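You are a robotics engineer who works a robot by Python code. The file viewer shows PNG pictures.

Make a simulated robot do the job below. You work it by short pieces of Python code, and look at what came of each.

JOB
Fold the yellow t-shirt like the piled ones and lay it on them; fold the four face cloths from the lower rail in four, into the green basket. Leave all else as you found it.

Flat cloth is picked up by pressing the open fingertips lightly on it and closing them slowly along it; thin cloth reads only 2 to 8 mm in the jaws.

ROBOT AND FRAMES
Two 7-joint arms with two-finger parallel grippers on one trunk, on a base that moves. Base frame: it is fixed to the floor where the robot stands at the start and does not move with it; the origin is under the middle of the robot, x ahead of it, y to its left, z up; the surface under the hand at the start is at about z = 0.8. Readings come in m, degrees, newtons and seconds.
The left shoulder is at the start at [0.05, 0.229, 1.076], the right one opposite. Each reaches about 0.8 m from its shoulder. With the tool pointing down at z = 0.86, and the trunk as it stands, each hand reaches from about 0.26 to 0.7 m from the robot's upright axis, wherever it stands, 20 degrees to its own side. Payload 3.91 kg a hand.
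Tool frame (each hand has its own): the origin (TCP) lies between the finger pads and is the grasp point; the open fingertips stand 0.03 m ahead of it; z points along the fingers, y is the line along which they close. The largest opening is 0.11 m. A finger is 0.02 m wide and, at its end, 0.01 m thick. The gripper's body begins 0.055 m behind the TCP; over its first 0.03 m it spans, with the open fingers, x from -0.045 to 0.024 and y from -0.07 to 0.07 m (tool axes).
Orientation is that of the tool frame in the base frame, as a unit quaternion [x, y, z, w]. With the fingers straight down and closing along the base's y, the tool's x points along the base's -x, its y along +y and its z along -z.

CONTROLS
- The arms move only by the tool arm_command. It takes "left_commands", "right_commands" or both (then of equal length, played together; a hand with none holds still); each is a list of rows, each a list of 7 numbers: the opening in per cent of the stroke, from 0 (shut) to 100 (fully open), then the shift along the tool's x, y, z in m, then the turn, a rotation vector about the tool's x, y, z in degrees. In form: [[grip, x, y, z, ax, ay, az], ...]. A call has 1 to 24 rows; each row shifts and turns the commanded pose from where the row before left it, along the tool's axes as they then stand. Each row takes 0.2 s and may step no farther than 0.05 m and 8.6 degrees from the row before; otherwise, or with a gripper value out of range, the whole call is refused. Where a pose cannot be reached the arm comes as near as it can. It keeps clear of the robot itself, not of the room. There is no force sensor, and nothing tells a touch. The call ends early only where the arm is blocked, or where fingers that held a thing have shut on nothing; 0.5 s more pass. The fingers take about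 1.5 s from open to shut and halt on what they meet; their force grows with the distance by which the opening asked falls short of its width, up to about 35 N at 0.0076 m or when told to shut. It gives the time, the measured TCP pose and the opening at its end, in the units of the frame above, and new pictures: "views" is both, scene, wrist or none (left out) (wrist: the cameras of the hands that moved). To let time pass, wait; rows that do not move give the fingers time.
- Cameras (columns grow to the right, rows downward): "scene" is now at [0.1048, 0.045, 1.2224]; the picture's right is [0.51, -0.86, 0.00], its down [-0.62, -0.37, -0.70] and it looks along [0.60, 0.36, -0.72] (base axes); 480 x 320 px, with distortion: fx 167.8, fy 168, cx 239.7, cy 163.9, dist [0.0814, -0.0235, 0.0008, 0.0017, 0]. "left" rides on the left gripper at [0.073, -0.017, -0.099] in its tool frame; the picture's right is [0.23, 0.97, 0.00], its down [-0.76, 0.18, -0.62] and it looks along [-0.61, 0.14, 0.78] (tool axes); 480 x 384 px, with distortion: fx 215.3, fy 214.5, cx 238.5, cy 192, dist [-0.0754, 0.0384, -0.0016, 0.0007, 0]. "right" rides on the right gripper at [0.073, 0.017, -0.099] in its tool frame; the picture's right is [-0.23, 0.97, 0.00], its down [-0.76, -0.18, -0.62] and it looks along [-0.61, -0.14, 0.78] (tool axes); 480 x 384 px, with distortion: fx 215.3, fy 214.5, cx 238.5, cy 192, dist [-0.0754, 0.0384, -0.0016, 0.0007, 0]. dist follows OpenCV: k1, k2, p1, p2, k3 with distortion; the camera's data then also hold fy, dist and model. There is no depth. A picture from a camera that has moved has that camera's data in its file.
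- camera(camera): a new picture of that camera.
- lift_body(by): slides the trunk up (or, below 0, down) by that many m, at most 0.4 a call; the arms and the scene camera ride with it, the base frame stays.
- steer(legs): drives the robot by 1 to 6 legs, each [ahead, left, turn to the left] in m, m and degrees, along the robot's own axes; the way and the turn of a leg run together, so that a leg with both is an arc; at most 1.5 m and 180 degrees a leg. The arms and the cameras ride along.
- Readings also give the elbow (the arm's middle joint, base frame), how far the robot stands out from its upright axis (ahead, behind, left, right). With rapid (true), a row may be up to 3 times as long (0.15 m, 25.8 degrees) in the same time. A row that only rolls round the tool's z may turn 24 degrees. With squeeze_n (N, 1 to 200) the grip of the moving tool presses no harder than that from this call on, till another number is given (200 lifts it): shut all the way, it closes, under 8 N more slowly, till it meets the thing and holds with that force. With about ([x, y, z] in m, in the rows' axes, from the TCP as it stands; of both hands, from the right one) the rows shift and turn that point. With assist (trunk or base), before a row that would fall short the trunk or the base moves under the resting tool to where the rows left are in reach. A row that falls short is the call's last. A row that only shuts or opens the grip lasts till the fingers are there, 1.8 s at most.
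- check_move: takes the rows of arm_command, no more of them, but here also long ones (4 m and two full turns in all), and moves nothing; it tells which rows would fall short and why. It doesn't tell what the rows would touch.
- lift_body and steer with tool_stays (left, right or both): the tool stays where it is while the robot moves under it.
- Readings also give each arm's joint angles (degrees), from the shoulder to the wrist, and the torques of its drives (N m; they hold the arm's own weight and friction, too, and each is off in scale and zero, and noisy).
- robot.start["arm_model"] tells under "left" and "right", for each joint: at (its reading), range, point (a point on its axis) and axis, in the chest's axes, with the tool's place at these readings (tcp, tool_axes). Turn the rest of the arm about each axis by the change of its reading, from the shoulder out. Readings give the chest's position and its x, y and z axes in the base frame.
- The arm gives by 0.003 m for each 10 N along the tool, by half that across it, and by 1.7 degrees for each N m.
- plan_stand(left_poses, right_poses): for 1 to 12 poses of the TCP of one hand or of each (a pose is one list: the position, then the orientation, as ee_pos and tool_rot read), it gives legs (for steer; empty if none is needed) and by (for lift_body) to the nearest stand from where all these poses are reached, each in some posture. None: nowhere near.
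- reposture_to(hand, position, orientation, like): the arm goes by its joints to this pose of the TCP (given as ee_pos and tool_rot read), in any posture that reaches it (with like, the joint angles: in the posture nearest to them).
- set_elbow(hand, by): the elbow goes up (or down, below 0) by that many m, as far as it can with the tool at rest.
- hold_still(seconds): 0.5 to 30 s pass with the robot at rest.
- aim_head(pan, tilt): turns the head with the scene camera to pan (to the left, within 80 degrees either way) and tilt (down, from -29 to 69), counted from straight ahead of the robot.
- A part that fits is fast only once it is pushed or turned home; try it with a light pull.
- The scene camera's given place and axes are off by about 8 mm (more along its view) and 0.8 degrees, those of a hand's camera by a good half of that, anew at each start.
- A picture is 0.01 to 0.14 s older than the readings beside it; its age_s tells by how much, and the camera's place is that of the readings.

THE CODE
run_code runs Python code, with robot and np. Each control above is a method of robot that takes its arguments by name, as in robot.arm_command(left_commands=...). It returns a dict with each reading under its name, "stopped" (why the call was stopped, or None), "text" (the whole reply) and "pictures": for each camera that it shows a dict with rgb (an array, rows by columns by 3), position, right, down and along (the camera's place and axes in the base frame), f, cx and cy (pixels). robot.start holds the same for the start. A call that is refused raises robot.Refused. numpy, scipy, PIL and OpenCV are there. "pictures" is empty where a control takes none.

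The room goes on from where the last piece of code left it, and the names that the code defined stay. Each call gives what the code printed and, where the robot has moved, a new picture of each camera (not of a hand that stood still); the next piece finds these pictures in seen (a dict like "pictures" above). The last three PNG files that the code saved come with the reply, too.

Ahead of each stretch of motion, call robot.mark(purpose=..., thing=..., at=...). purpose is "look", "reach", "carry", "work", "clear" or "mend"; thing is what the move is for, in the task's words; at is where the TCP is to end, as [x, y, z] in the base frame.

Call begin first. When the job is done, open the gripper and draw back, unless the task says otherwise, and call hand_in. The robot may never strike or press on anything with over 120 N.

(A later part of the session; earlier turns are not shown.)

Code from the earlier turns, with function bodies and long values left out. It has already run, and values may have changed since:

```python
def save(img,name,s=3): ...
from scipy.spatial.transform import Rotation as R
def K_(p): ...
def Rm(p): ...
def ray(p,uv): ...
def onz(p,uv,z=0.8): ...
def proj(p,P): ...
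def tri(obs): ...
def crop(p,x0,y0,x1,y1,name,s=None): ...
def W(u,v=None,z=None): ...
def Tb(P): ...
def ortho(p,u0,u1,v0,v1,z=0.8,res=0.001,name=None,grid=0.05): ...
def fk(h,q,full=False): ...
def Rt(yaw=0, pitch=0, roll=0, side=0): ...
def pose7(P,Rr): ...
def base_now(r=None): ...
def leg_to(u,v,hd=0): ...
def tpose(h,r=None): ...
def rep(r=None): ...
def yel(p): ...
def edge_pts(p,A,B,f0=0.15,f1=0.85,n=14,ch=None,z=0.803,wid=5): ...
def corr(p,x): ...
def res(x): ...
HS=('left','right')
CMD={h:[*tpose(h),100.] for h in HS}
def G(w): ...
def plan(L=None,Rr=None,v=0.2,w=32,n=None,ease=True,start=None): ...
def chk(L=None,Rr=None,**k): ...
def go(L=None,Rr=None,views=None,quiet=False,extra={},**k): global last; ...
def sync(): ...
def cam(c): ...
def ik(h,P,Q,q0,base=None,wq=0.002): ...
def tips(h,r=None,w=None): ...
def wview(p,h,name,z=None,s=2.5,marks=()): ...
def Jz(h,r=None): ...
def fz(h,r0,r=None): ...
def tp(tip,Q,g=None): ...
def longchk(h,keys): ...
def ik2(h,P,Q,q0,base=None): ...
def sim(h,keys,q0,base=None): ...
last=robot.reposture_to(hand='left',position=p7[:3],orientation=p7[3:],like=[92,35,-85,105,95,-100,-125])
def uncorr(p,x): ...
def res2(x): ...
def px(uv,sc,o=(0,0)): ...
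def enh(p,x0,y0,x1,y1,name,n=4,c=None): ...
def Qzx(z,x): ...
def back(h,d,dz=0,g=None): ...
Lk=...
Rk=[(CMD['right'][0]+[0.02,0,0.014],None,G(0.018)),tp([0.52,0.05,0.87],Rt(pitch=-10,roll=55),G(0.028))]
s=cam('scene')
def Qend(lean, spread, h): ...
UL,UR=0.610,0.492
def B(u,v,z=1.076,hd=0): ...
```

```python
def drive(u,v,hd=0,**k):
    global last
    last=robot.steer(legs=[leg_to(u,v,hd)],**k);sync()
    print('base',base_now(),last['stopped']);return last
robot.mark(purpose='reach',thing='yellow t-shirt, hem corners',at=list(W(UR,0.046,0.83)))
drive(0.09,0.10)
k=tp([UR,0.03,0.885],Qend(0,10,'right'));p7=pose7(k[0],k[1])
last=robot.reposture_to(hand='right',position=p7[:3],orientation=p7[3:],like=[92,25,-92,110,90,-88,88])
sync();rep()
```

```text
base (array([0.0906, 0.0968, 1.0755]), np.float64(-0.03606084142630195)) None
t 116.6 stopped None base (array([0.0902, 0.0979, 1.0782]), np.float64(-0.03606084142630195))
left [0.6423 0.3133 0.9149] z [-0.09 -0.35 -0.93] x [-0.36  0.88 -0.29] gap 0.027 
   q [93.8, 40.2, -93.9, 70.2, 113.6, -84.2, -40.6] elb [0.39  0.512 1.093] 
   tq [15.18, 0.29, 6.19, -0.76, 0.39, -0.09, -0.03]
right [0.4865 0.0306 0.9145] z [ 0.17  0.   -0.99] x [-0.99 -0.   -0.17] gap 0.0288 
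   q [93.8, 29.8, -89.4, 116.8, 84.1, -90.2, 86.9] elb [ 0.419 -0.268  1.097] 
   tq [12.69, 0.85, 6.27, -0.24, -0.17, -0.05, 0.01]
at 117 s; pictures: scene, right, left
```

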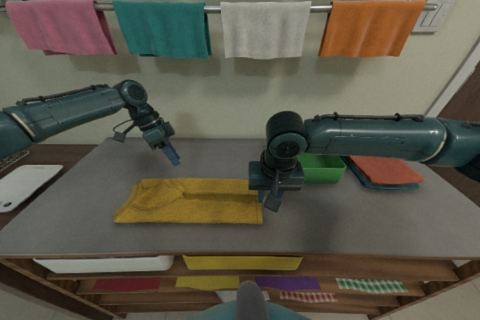

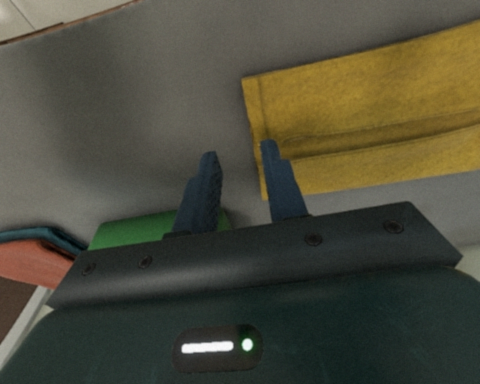

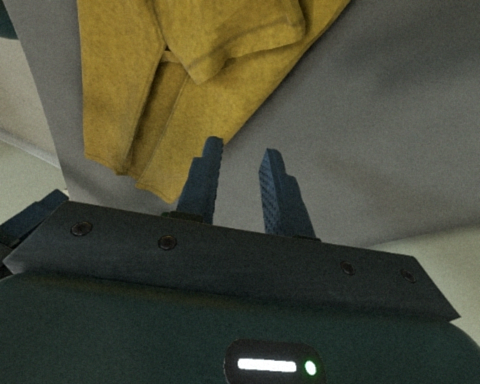

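```python
b=cam('right');ortho(b,0.42,0.68,-0.03,0.2,z=0.808,res=0.0003,name='c.png',grid=0.02)
Lk=[tp([0.625,0.16,0.885],Qend(8,8,'left')*R.from_euler('z',-25,degrees=True)),tp([UL,0.048,0.835],Qend(0,10,'left'),G(0.032))]
Rk=[tp([UR,0.04,0.86],Qend(0,10,'right')),tp([UR,0.048,0.835],Qend(0,10,'right'),G(0.032))]
chk(Lk,Rk,v=0.18,w=38)
go(Lk,Rk,v=0.18,w=38);rep()
a=cam('left');b=cam('right');wview(a,'left','a.png',0.802);wview(b,'right','b.png',0.802)
```

```text
17 rows; every row is in reach
left N 17 err [-0.4 -0.1 -0.2] 0.3 gap 0.03
right N 17 err [ 0.6 -0.6  0.1] 0.2 gap 0.0318
t 120.5 stopped None base (array([0.0899, 0.0978, 1.0747]), np.float64(-0.03606084142630195))
left [0.6148 0.0479 0.8643] z [-0.18  0.   -0.98] x [ 0.98 -0.   -0.18] gap 0.03 
   q [89.3, -6.9, -94.5, 44.5, 100.5, -92.7, -128.8] elb [0.446 0.269 1.069] 
   tq [15.94, 0.08, 4.29, -0.95, 0.07, -0.25, -0.08]
right [0.4874 0.0474 0.8646] z [ 0.17 -0.   -0.98] x [-0.98 -0.   -0.17] gap 0.0318 
   q [88.9, 26.4, -93.2, 114.8, 77.5, -86.9, 88.8] elb [ 0.426 -0.251  1.068] 
   tq [12.81, 0.87, 6.22, 0.91, -0.25, -0.04, 0.06]
at 120 s; pictures: scene, right, left, c.png, a.png, b.png
```

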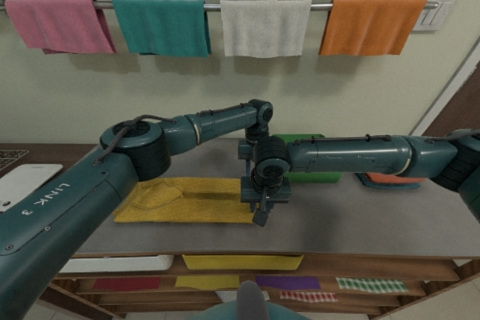

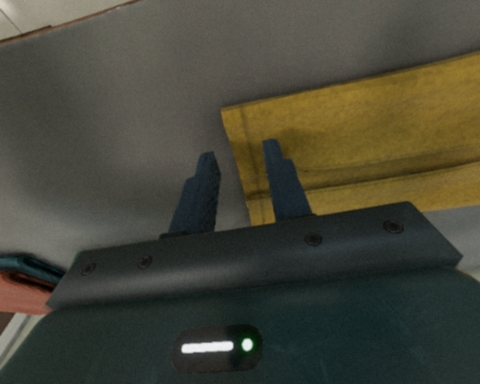

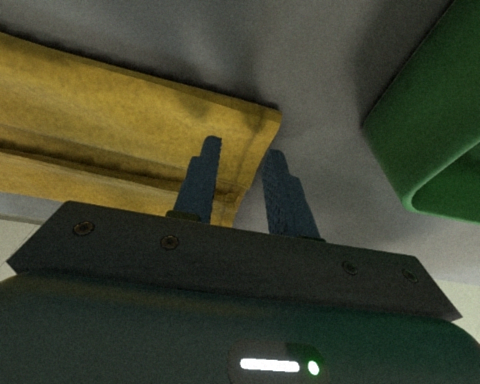

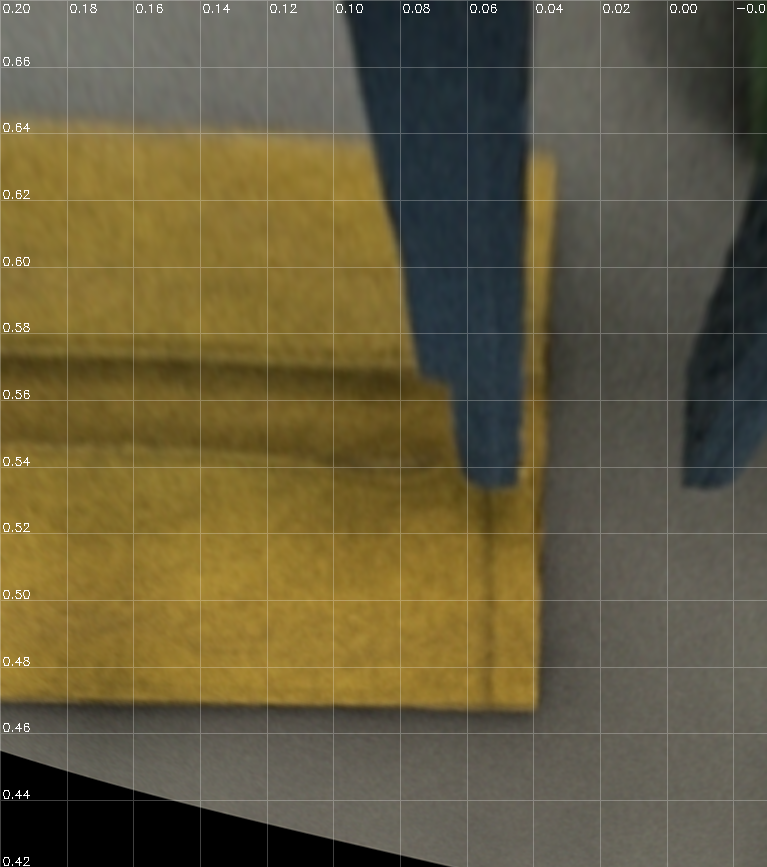

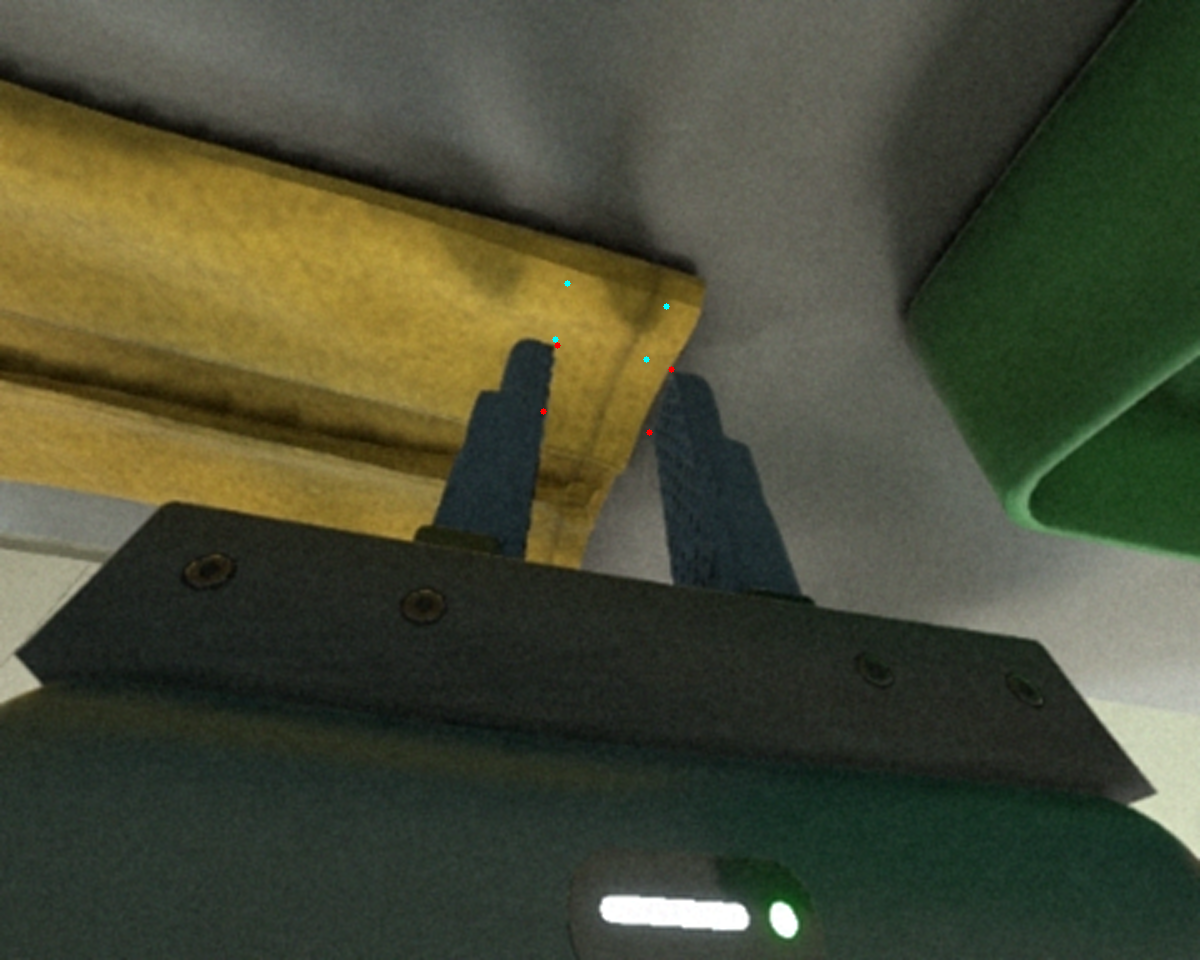

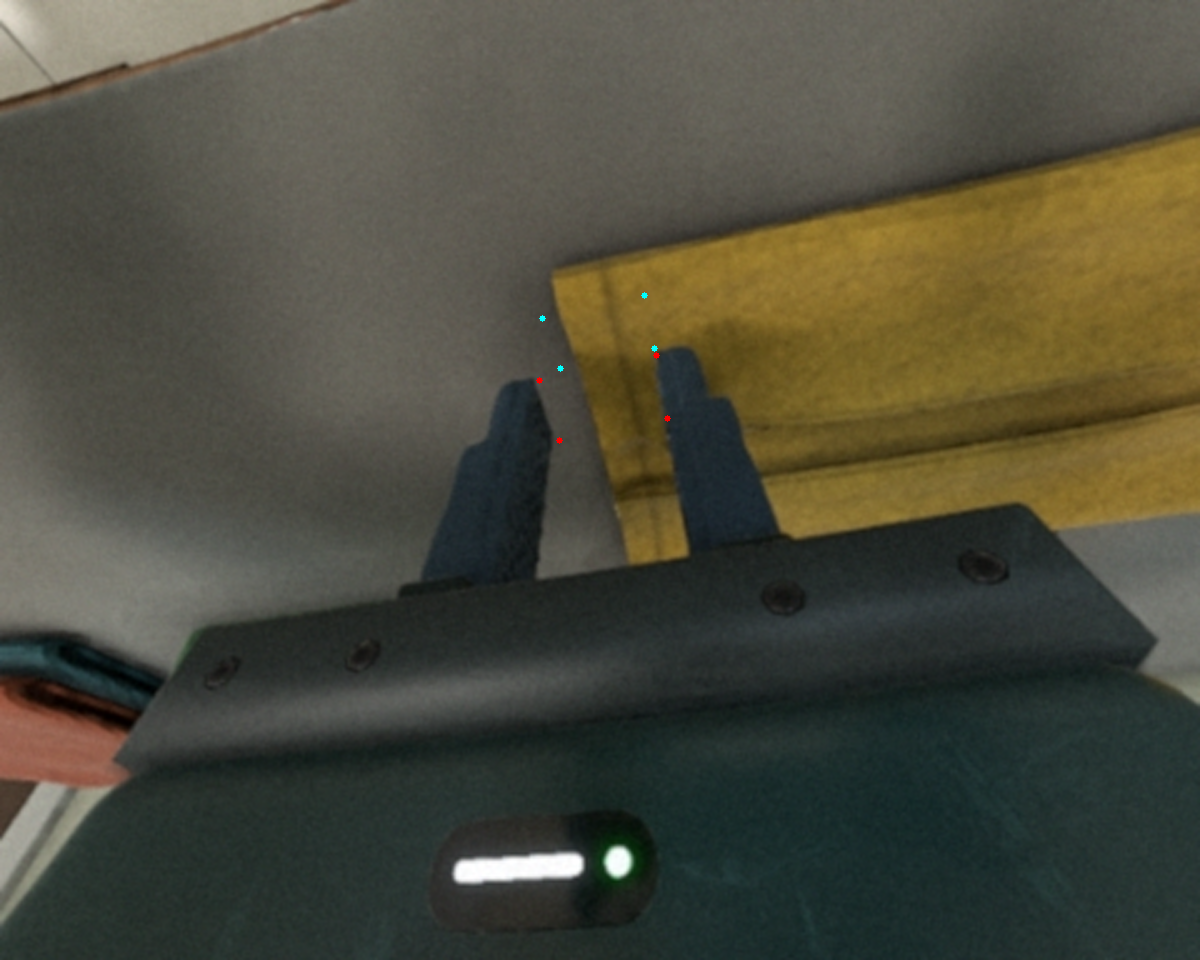

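```python
QL=Qend(-4,10,'left');QR=Qend(-4,10,'right')
tL=np.array([0.607,0.039,0.8005]);tR=np.array([0.492,0.049,0.7995])
go([tp(tL+[0,0,0.018],QL,G(0.035))],[tp(tR+[0,0,0.018],QR,G(0.035))],v=0.06,quiet=True);r0=last
go([tp(tL,QL)],[tp(tR,QR)],v=0.04)
print([np.round(fz(h,r0),1) for h in HS])
a=cam('left');b=cam('right');crop(a,140,60,360,240,'a.png');crop(b,140,60,360,240,'b.png')
```

```text
left N 4 err [-0.5 -0.   0.2] 0.3 gap 0.0363
right N 4 err [ 0.8 -0.4  2.2] 0.3 gap 0.0348
[array([-0.1,  1.3,  3. ]), array([0.8, 0.3, 5.1])]
a.png origin 140 60 scale 5
b.png origin 140 60 scale 5
at 123 s; pictures: scene, right, left, a.png, b.png
```

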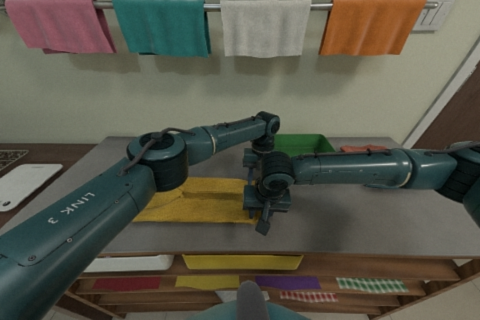

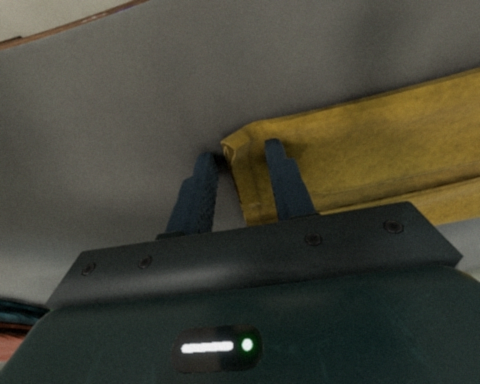

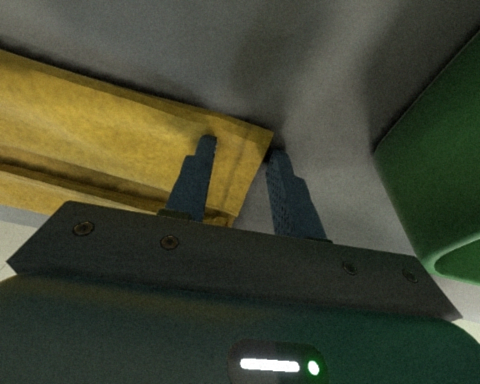

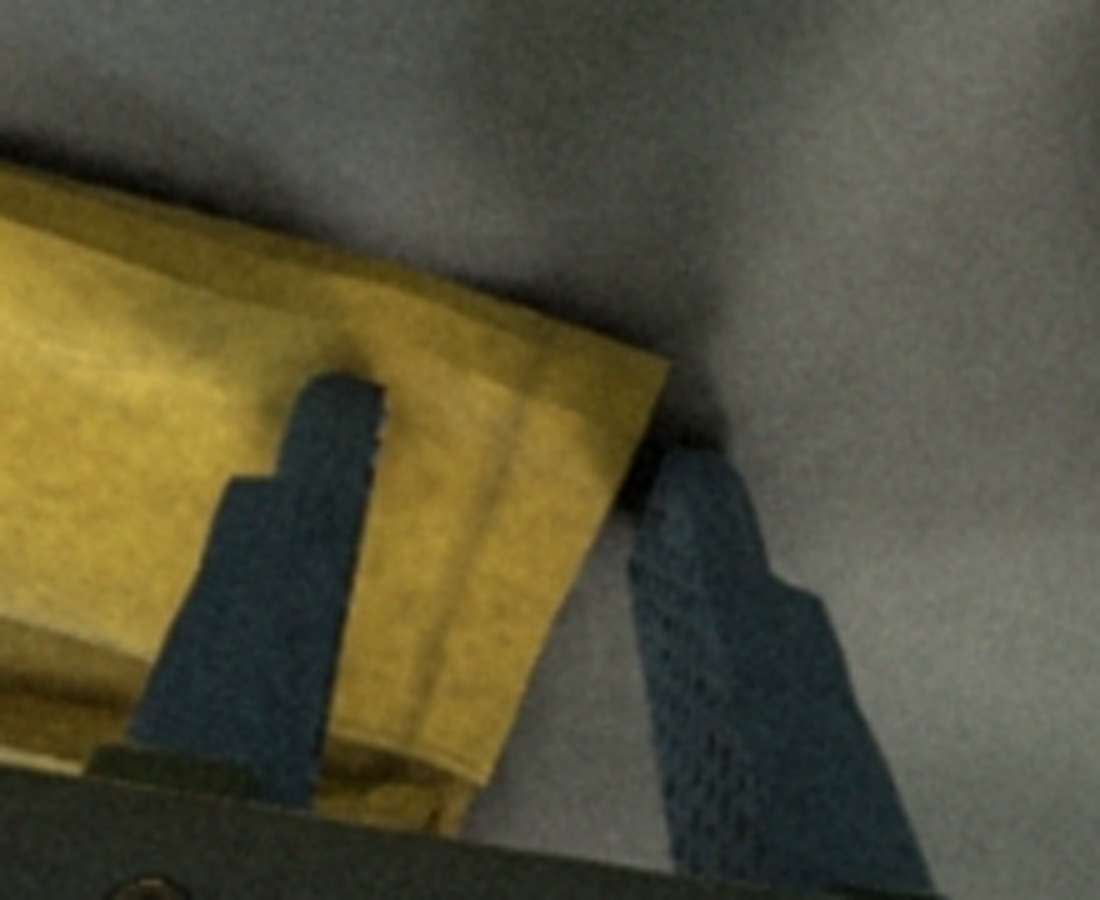

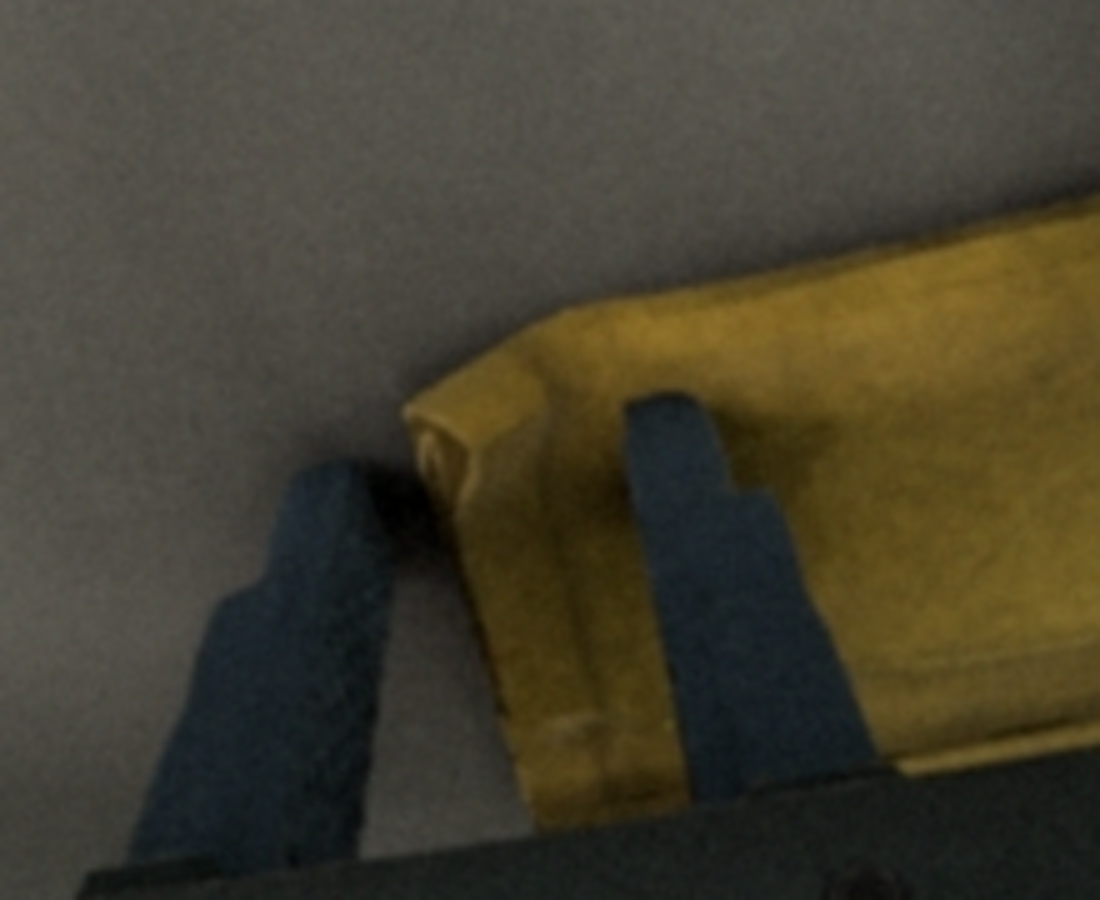

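```python
robot.mark(purpose='work',thing='yellow t-shirt: fold the hem up to the collar',at=list(W(UR,0.43,0.85)))
go([tp(tL+[0,0,-0.002],QL,G(0.033)),tp(tL+[0,0.012,-0.002],QL,0)],[tp(tR,QR,G(0.033)),tp(tR+[0,0.012,0],QR,0)],n=8,ease=False)
Lk=[tp([0.607,0.06,0.83],Qend(0,10,'left')),tp([0.608,0.15,0.915],Qend(15,10,'left'))]
Rk=[tp([0.492,0.07,0.83],Qend(0,10,'right')),tp([0.491,0.158,0.915],Qend(15,10,'right'))]
chk(Lk,Rk,v=0.1)
go(Lk,Rk,v=0.1);rep()
a=cam('left');b=cam('right');crop(a,0,0,400,260,'a.png');crop(b,80,0,480,260,'b.png')
```

```text
left N 8 err [-1.4 -2.4  3. ] 0.3 gap 0.0057
right N 8 err [ 1.2 -1.8  3.3] 0.3 gap 0.0036
10 rows; every row is in reach
left N 10 err [-0.3 -0.6  0.4] 0.2 gap 0.0048
right N 10 err [ 0.2 -0.8  0.5] 0.5 gap 0.0036
t 132.5 stopped None base (array([0.0901, 0.098 , 1.0759]), np.float64(-0.04149578377272434))
left [0.6129 0.157  0.9439] z [-0.18 -0.25 -0.95] x [ 0.98 -0.05 -0.17] gap 0.0048 
   q [93.1, 20.8, -85.9, 69.9, 108.3, -91.3, -131.0] elb [0.436 0.418 1.094] 
   tq [15.88, -0.11, 5.99, -0.79, 0.29, -0.06, -0.07]
right [0.486  0.1648 0.944 ] z [ 0.18 -0.25 -0.95] x [-0.98 -0.04 -0.17] gap 0.0036 
   q [102.2, -4.5, -93.3, 87.8, 92.4, -101.1, 89.7] elb [ 0.441 -0.088  1.14 ] 
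   tq [13.17, 1.35, 6.25, -0.88, -0.27, -0.38, 0.07]
a.png origin 0 0 scale 3
b.png origin 80 0 scale 3
at 133 s; pictures: scene, right, left, a.png, b.png
```

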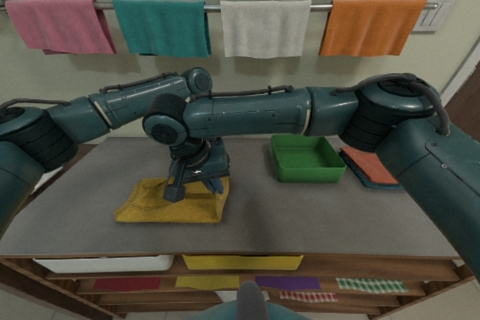

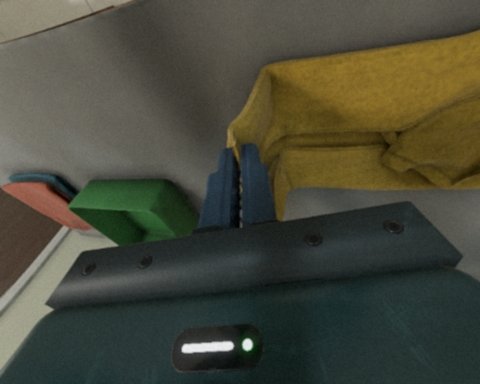

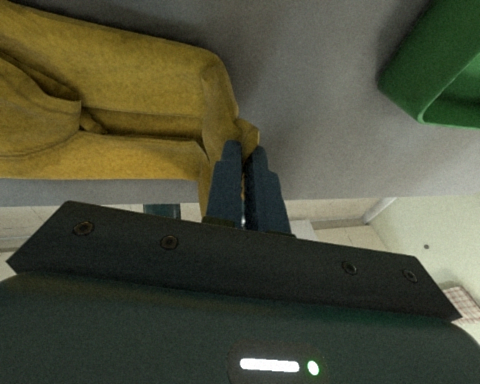

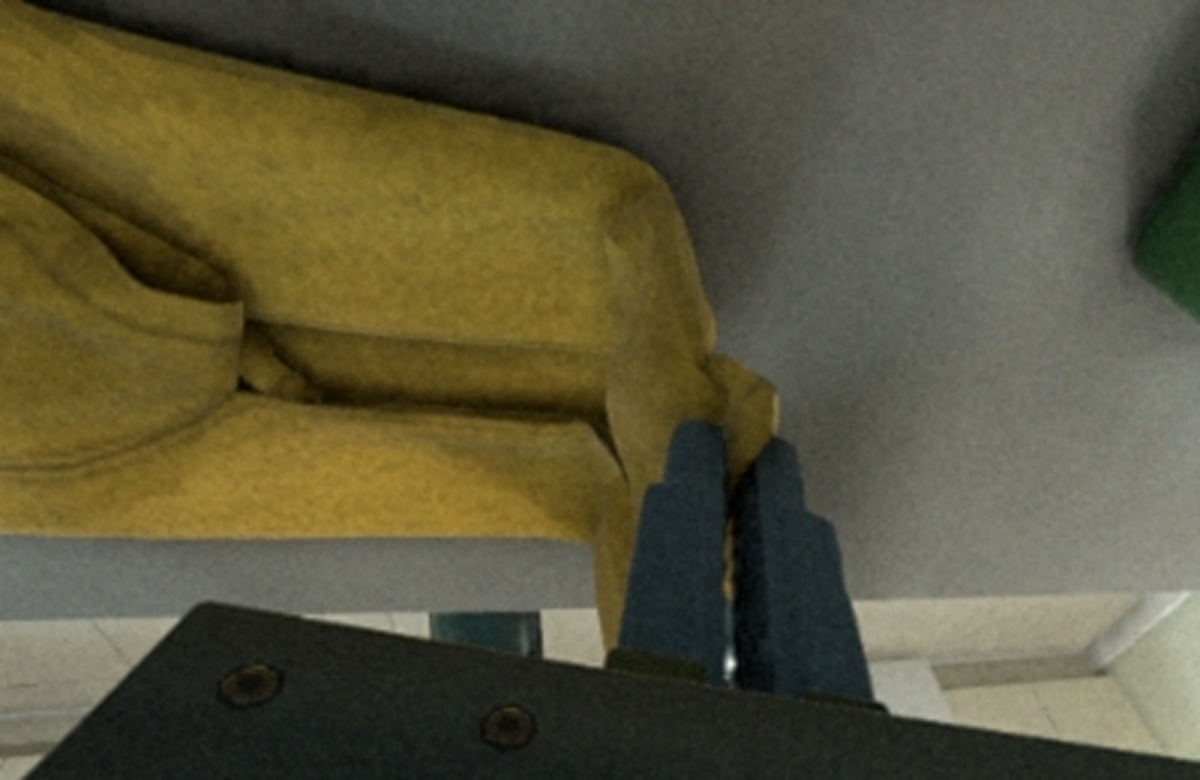

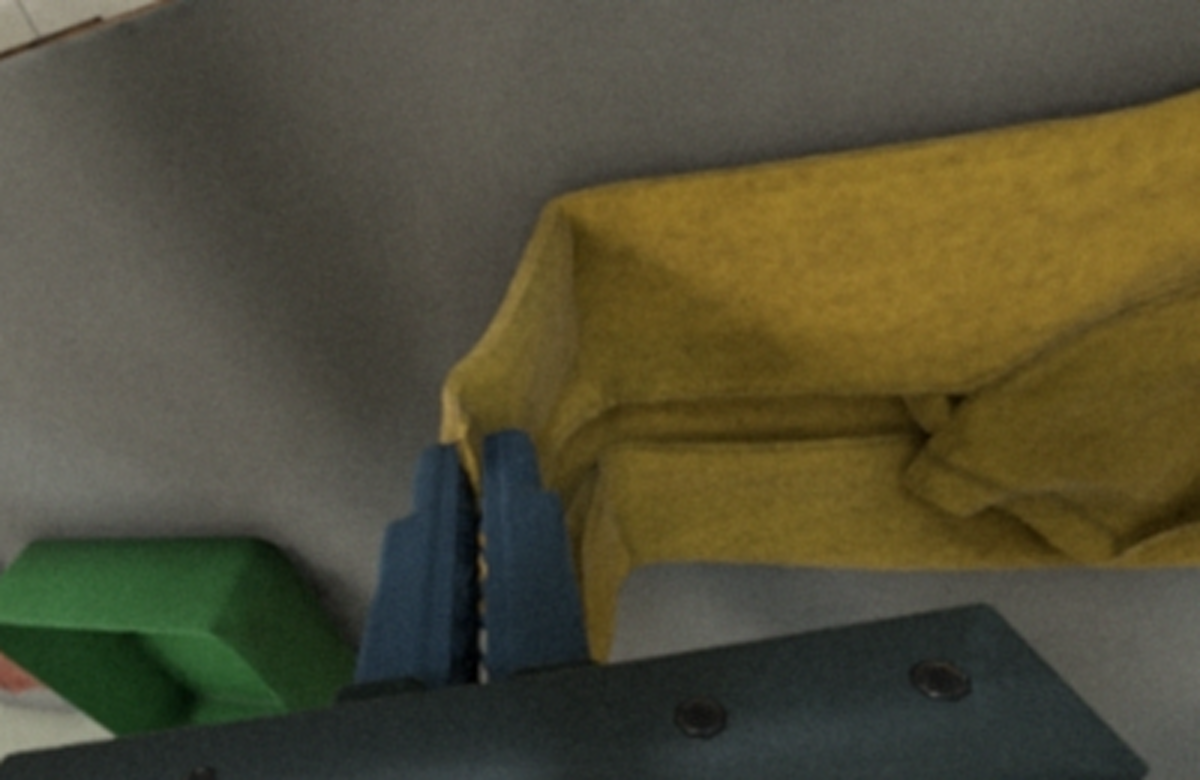

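```python
drive(0.09,0.315)
a=cam('left');b=cam('right');s=cam('scene');print(tips('left').mean(0),tips('right').mean(0))
Lk=[tp([0.612,0.41,0.87],Qend(26,10,'left')),tp([0.613,0.418,0.842],Qend(32,10,'left'))]
Rk=[tp([0.495,0.415,0.87],Qend(26,10,'right')),tp([0.496,0.423,0.842],Qend(32,10,'right'))]
chk(Lk,Rk,v=0.08,w=25)
go(Lk,Rk,v=0.08,w=25);rep()
a=cam('left');b=cam('right');s=cam('scene');crop(s,130,120,350,260,'a.png');ortho(s,0.38,0.72,0.12,0.55,z=0.815,res=0.0004,name='b.png');
```

```text
base (array([0.0899, 0.3171, 1.0762]), np.float64(0.14512783156714093)) None
[0.6073 0.3707 0.915 ] [0.4913 0.3778 0.9152]
8 rows; right hand would fall short: row 7, 8 (row 7: joint 2, 6 at its end (1 is at the shoulder); short by 0.004 m and 1.0 degrees; no clear posture reaches the last pose from here; it does with the base 0.071 m ahead and 0.071 to the left; it does with the tool turned by [7.0, 13.0, -4.0] degrees about the base axes; with assist the robot looks for a place from which the rows are in reach)
left N 8 err [-0.1 -2.5  6.9] 1.5 gap 0.0048
right N 8 err [ 0.2 -4.3 10.5] 2.1 gap 0.0036
!! None time_s: 137.1
left_ee_pos: [0.4494, 0.605, 0.874]
left_tool_rot: [0.952, 0.134, -0.04, 0.272]
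left_finger_gap: 0.0048
left_joint angles: [80.6, 33.4, -81.8, 73.3, 112.0, -80.0, -146.0]
left_joint torques: [15.72, 1.22, 6.55, 0.51, 0.52, 0.05, 0.01]
left_elbow: [0.1621, 0.793, 1.0349]
right_ee_pos: [0.3278, 0.5677, 0.8776]
right_tool_rot: [-0.178, 0.946, -0.24, 0.124]
right_finger_gap: 0.0036
right_joint angles: [86.6, -23.6, -93.5, 61.8, 74.8, -115.2, 80.3]
right_joint torques: [13.22, -0.47, 5.11, 0.81, -0.17, -0.68, 0.09]
right_elbow: [0.321, 0.3507, 1.0581]
right hand out of reach, approach
t 137.1 stopped None base (array([0.09  , 0.3162, 1.0759]), np.float64(0.14512783156714093))
left [0.6181 0.4311 0.874 ] z [-0.17 -0.5  -0.85] x [ 0.99 -0.08 -0.15] gap 0.0048 
   q [80.6, 33.4, -81.8, 73.3, 112.0, -80.0, -146.0] elb [0.405 0.701 1.035] 
   tq [15.72, 1.22, 6.55, 0.51, 0.52, 0.05, 0.01]
right [0.491  0.4344 0.8776] z [ 0.17 -0.49 -0.85] x [-0.98 -0.09 -0.15] gap 0.0036 
   q [86.6, -23.6, -93.5, 61.8, 74.8, -115.2, 80.3] elb [0.416 0.231 1.058] 
   tq [13.22, -0.47, 5.11, 0.81, -0.17, -0.68, 0.09]
Traceback (most recent call last):
  File "code52", line 7, in <module>
    go(Lk,Rk,v=0.08,w=25);rep()
    ~~^^^^^^^^^^^^^^^^^^^
  File "code10", line 57, in go
    raise RuntimeError('move fell short')
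RuntimeError: move fell short
at 137 s; pictures: scene, right, left
```

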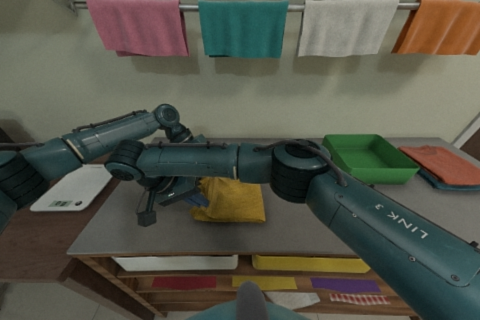

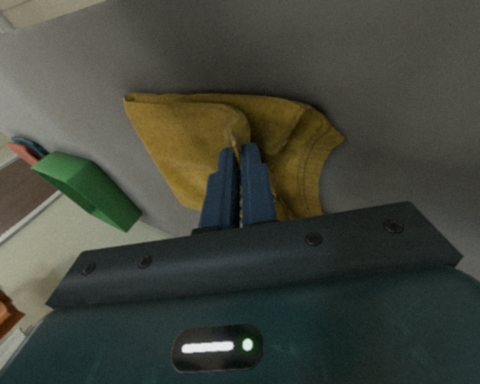

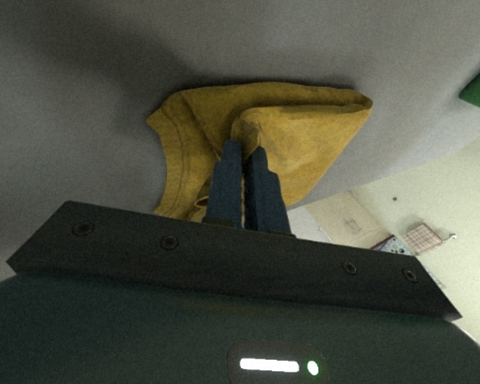

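```python
a=cam('left');b=cam('right');s=cam('scene');crop(s,130,120,350,260,'a.png');ortho(b,0.42,0.68,0.18,0.52,z=0.81,res=0.0003,name='b.png',grid=0.02);ortho(a,0.42,0.68,0.18,0.52,z=0.81,res=0.0003,name='c.png',grid=0.02);
print(Tb(onz(s,[(265,220),(262,185)],0.815)))
```

```text
a.png origin 130 120 scale 6
[[0.4721 0.2498 0.815 ]
 [0.6029 0.2455 0.815 ]]
at 137 s; pictures: a.png, b.png, c.png
```

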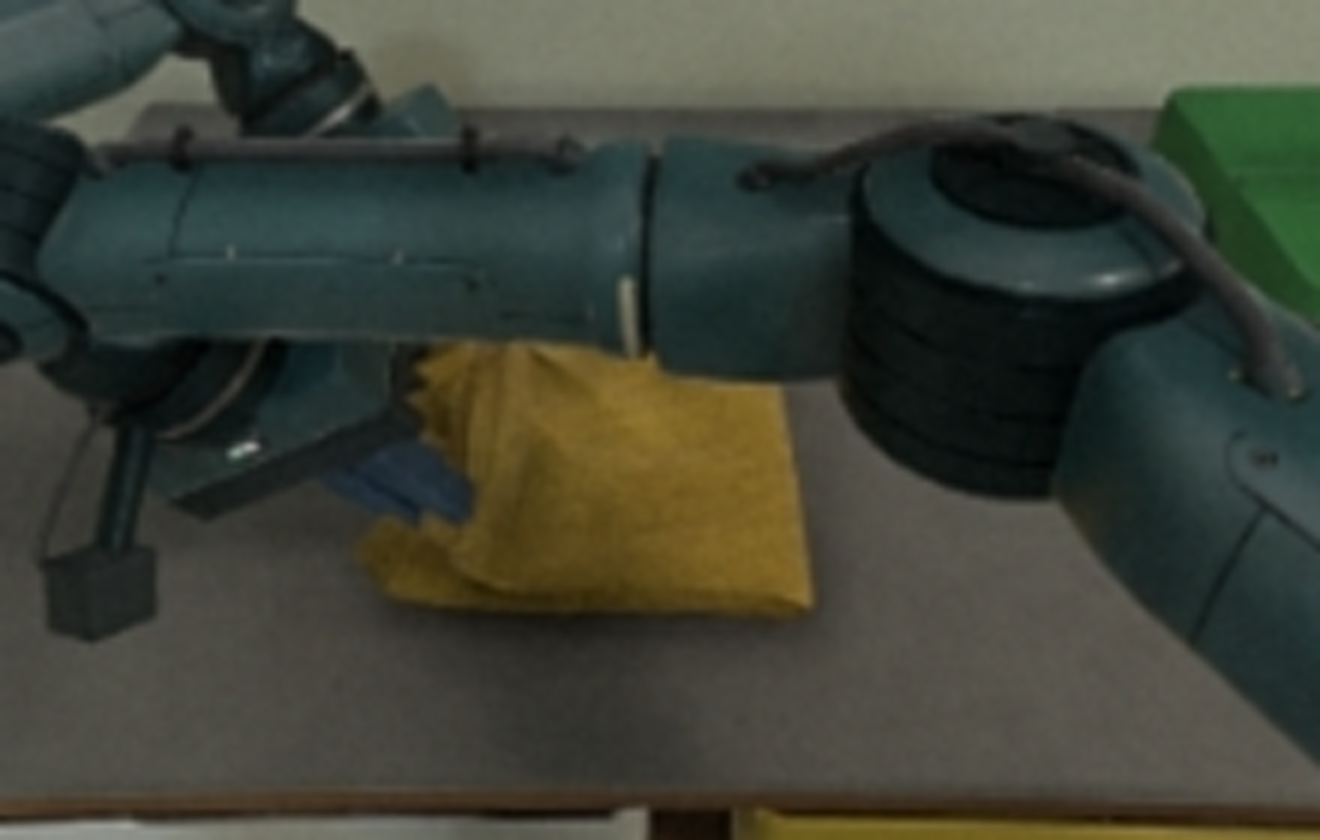

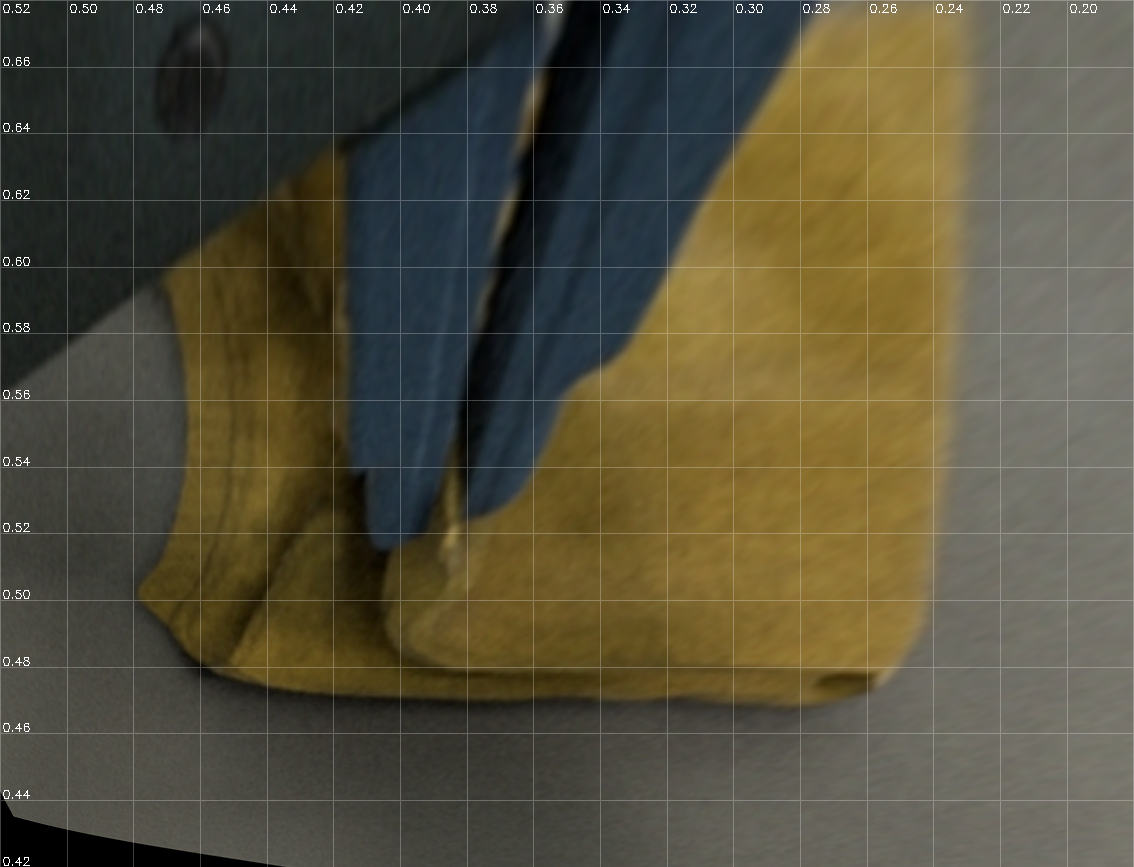

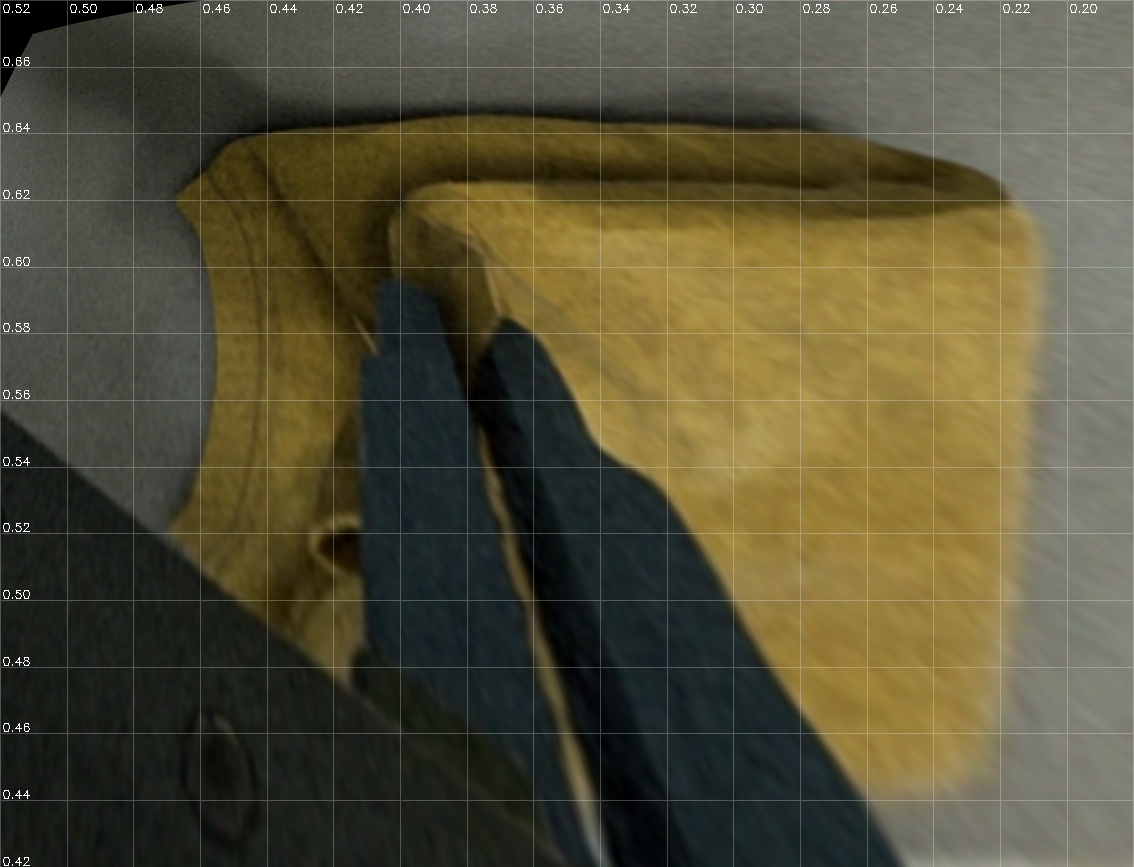

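```python
sync()
Lk=[tp([0.613,0.418,0.828],Qend(27,10,'left'))];Rk=[tp([0.496,0.423,0.828],Qend(24,12,'right'))]
chk(Lk,Rk,v=0.05)
L2=[tp([0.613,0.423,0.831],Qend(27,10,'left'),G(0.018)),tp([0.613,0.45,0.835],Qend(18,10,'left'),G(0.022)),tp([0.613,0.462,0.865],Qend(10,10,'left'),G(0.025))]
R2=[tp([0.496,0.427,0.831],Qend(23,12,'right'),G(0.018)),tp([0.496,0.453,0.835],Qend(14,12,'right'),G(0.022)),tp([0.496,0.464,0.865],Qend(10,12,'right'),G(0.025))]
chk(Lk+L2,Rk+R2,v=0.05)
```

```text
4 rows; every row is in reach
10 rows; every row is in reach
at 137 s; pictures: scene
```

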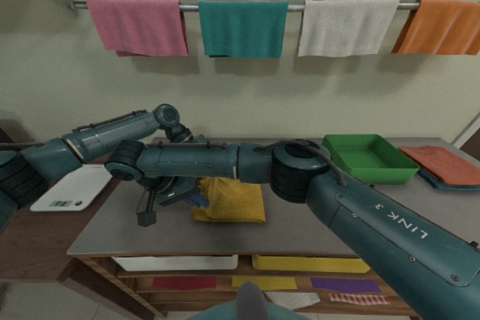

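```python
go(Lk,Rk,v=0.05)
robot.mark(purpose='clear',thing='yellow t-shirt, hem',at=list(W(0.496,0.464,0.895)))
go(L2[:1],R2[:1],n=2,ease=False)
go(L2[1:],R2[1:],v=0.08)
a=cam('left');crop(a,60,0,460,260,'c.png')
Lk=[tp([0.615,0.40,0.89],Qend(5,10,'left')),tp([0.615,0.262,0.865],Qend(0,10,'left'),G(0.045))]
Rk=[tp([0.496,0.40,0.89],Qend(5,10,'right')),tp([0.496,0.265,0.865],Qend(0,10,'right'),G(0.045))]
chk(Lk,Rk,v=0.15)
robot.mark(purpose='reach',thing='folded yellow t-shirt, folded end',at=list(W(0.496,0.265,0.835)))
go(Lk,Rk,v=0.15);rep()
a=cam('left');b=cam('right');wview(a,'left','a.png',0.802);wview(b,'right','b.png',0.802)
```

```text
left N 4 err [-0.7 -0.1 -0.6] 0.3 gap 0.0048
right N 4 err [-0.8 -1.  -0. ] 0.3 gap 0.0036
left N 2 err [-0.7 -0.4  0.2] 0.3 gap 0.018
right N 2 err [-0.2  0.2 -0.2] 0.1 gap 0.0177
left N 5 err [-0.7 -0.6 -0.4] 0.4 gap 0.0258
right N 5 err [-0.2 -0.3 -0.2] 0.2 gap 0.0261
c.png origin 60 0 scale 3
9 rows; every row is in reach
left N 9 err [-1.2 -0.3  0.4] 0.4 gap 0.0459
right N 9 err [-0.4 -0.5 -0.5] 0.1 gap 0.0435
t 143.6 stopped None base (array([0.09  , 0.3162, 1.0756]), np.float64(0.14512783156714093))
left [0.619  0.2617 0.8949] z [-0.17 -0.01 -0.98] x [ 0.98 -0.   -0.17] gap 0.0459 
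   q [91.9, -9.1, -92.9, 40.5, 101.5, -95.7, -130.4] elb [0.442 0.477 1.084] 
   tq [16.14, 0.34, 4.07, -1.11, 0.04, -0.16, -0.07]
right [0.4904 0.2645 0.894 ] z [ 0.17  0.   -0.98] x [-0.98  0.   -0.17] gap 0.0435 
   q [87.6, 26.9, -86.4, 114.7, 79.2, -92.6, 87.3] elb [ 0.426 -0.035  1.065] 
   tq [13.53, 0.08, 6.2, 0.26, -0.2, -0.16, 0.07]
at 144 s; pictures: scene, right, left, c.png, a.png, b.png
```

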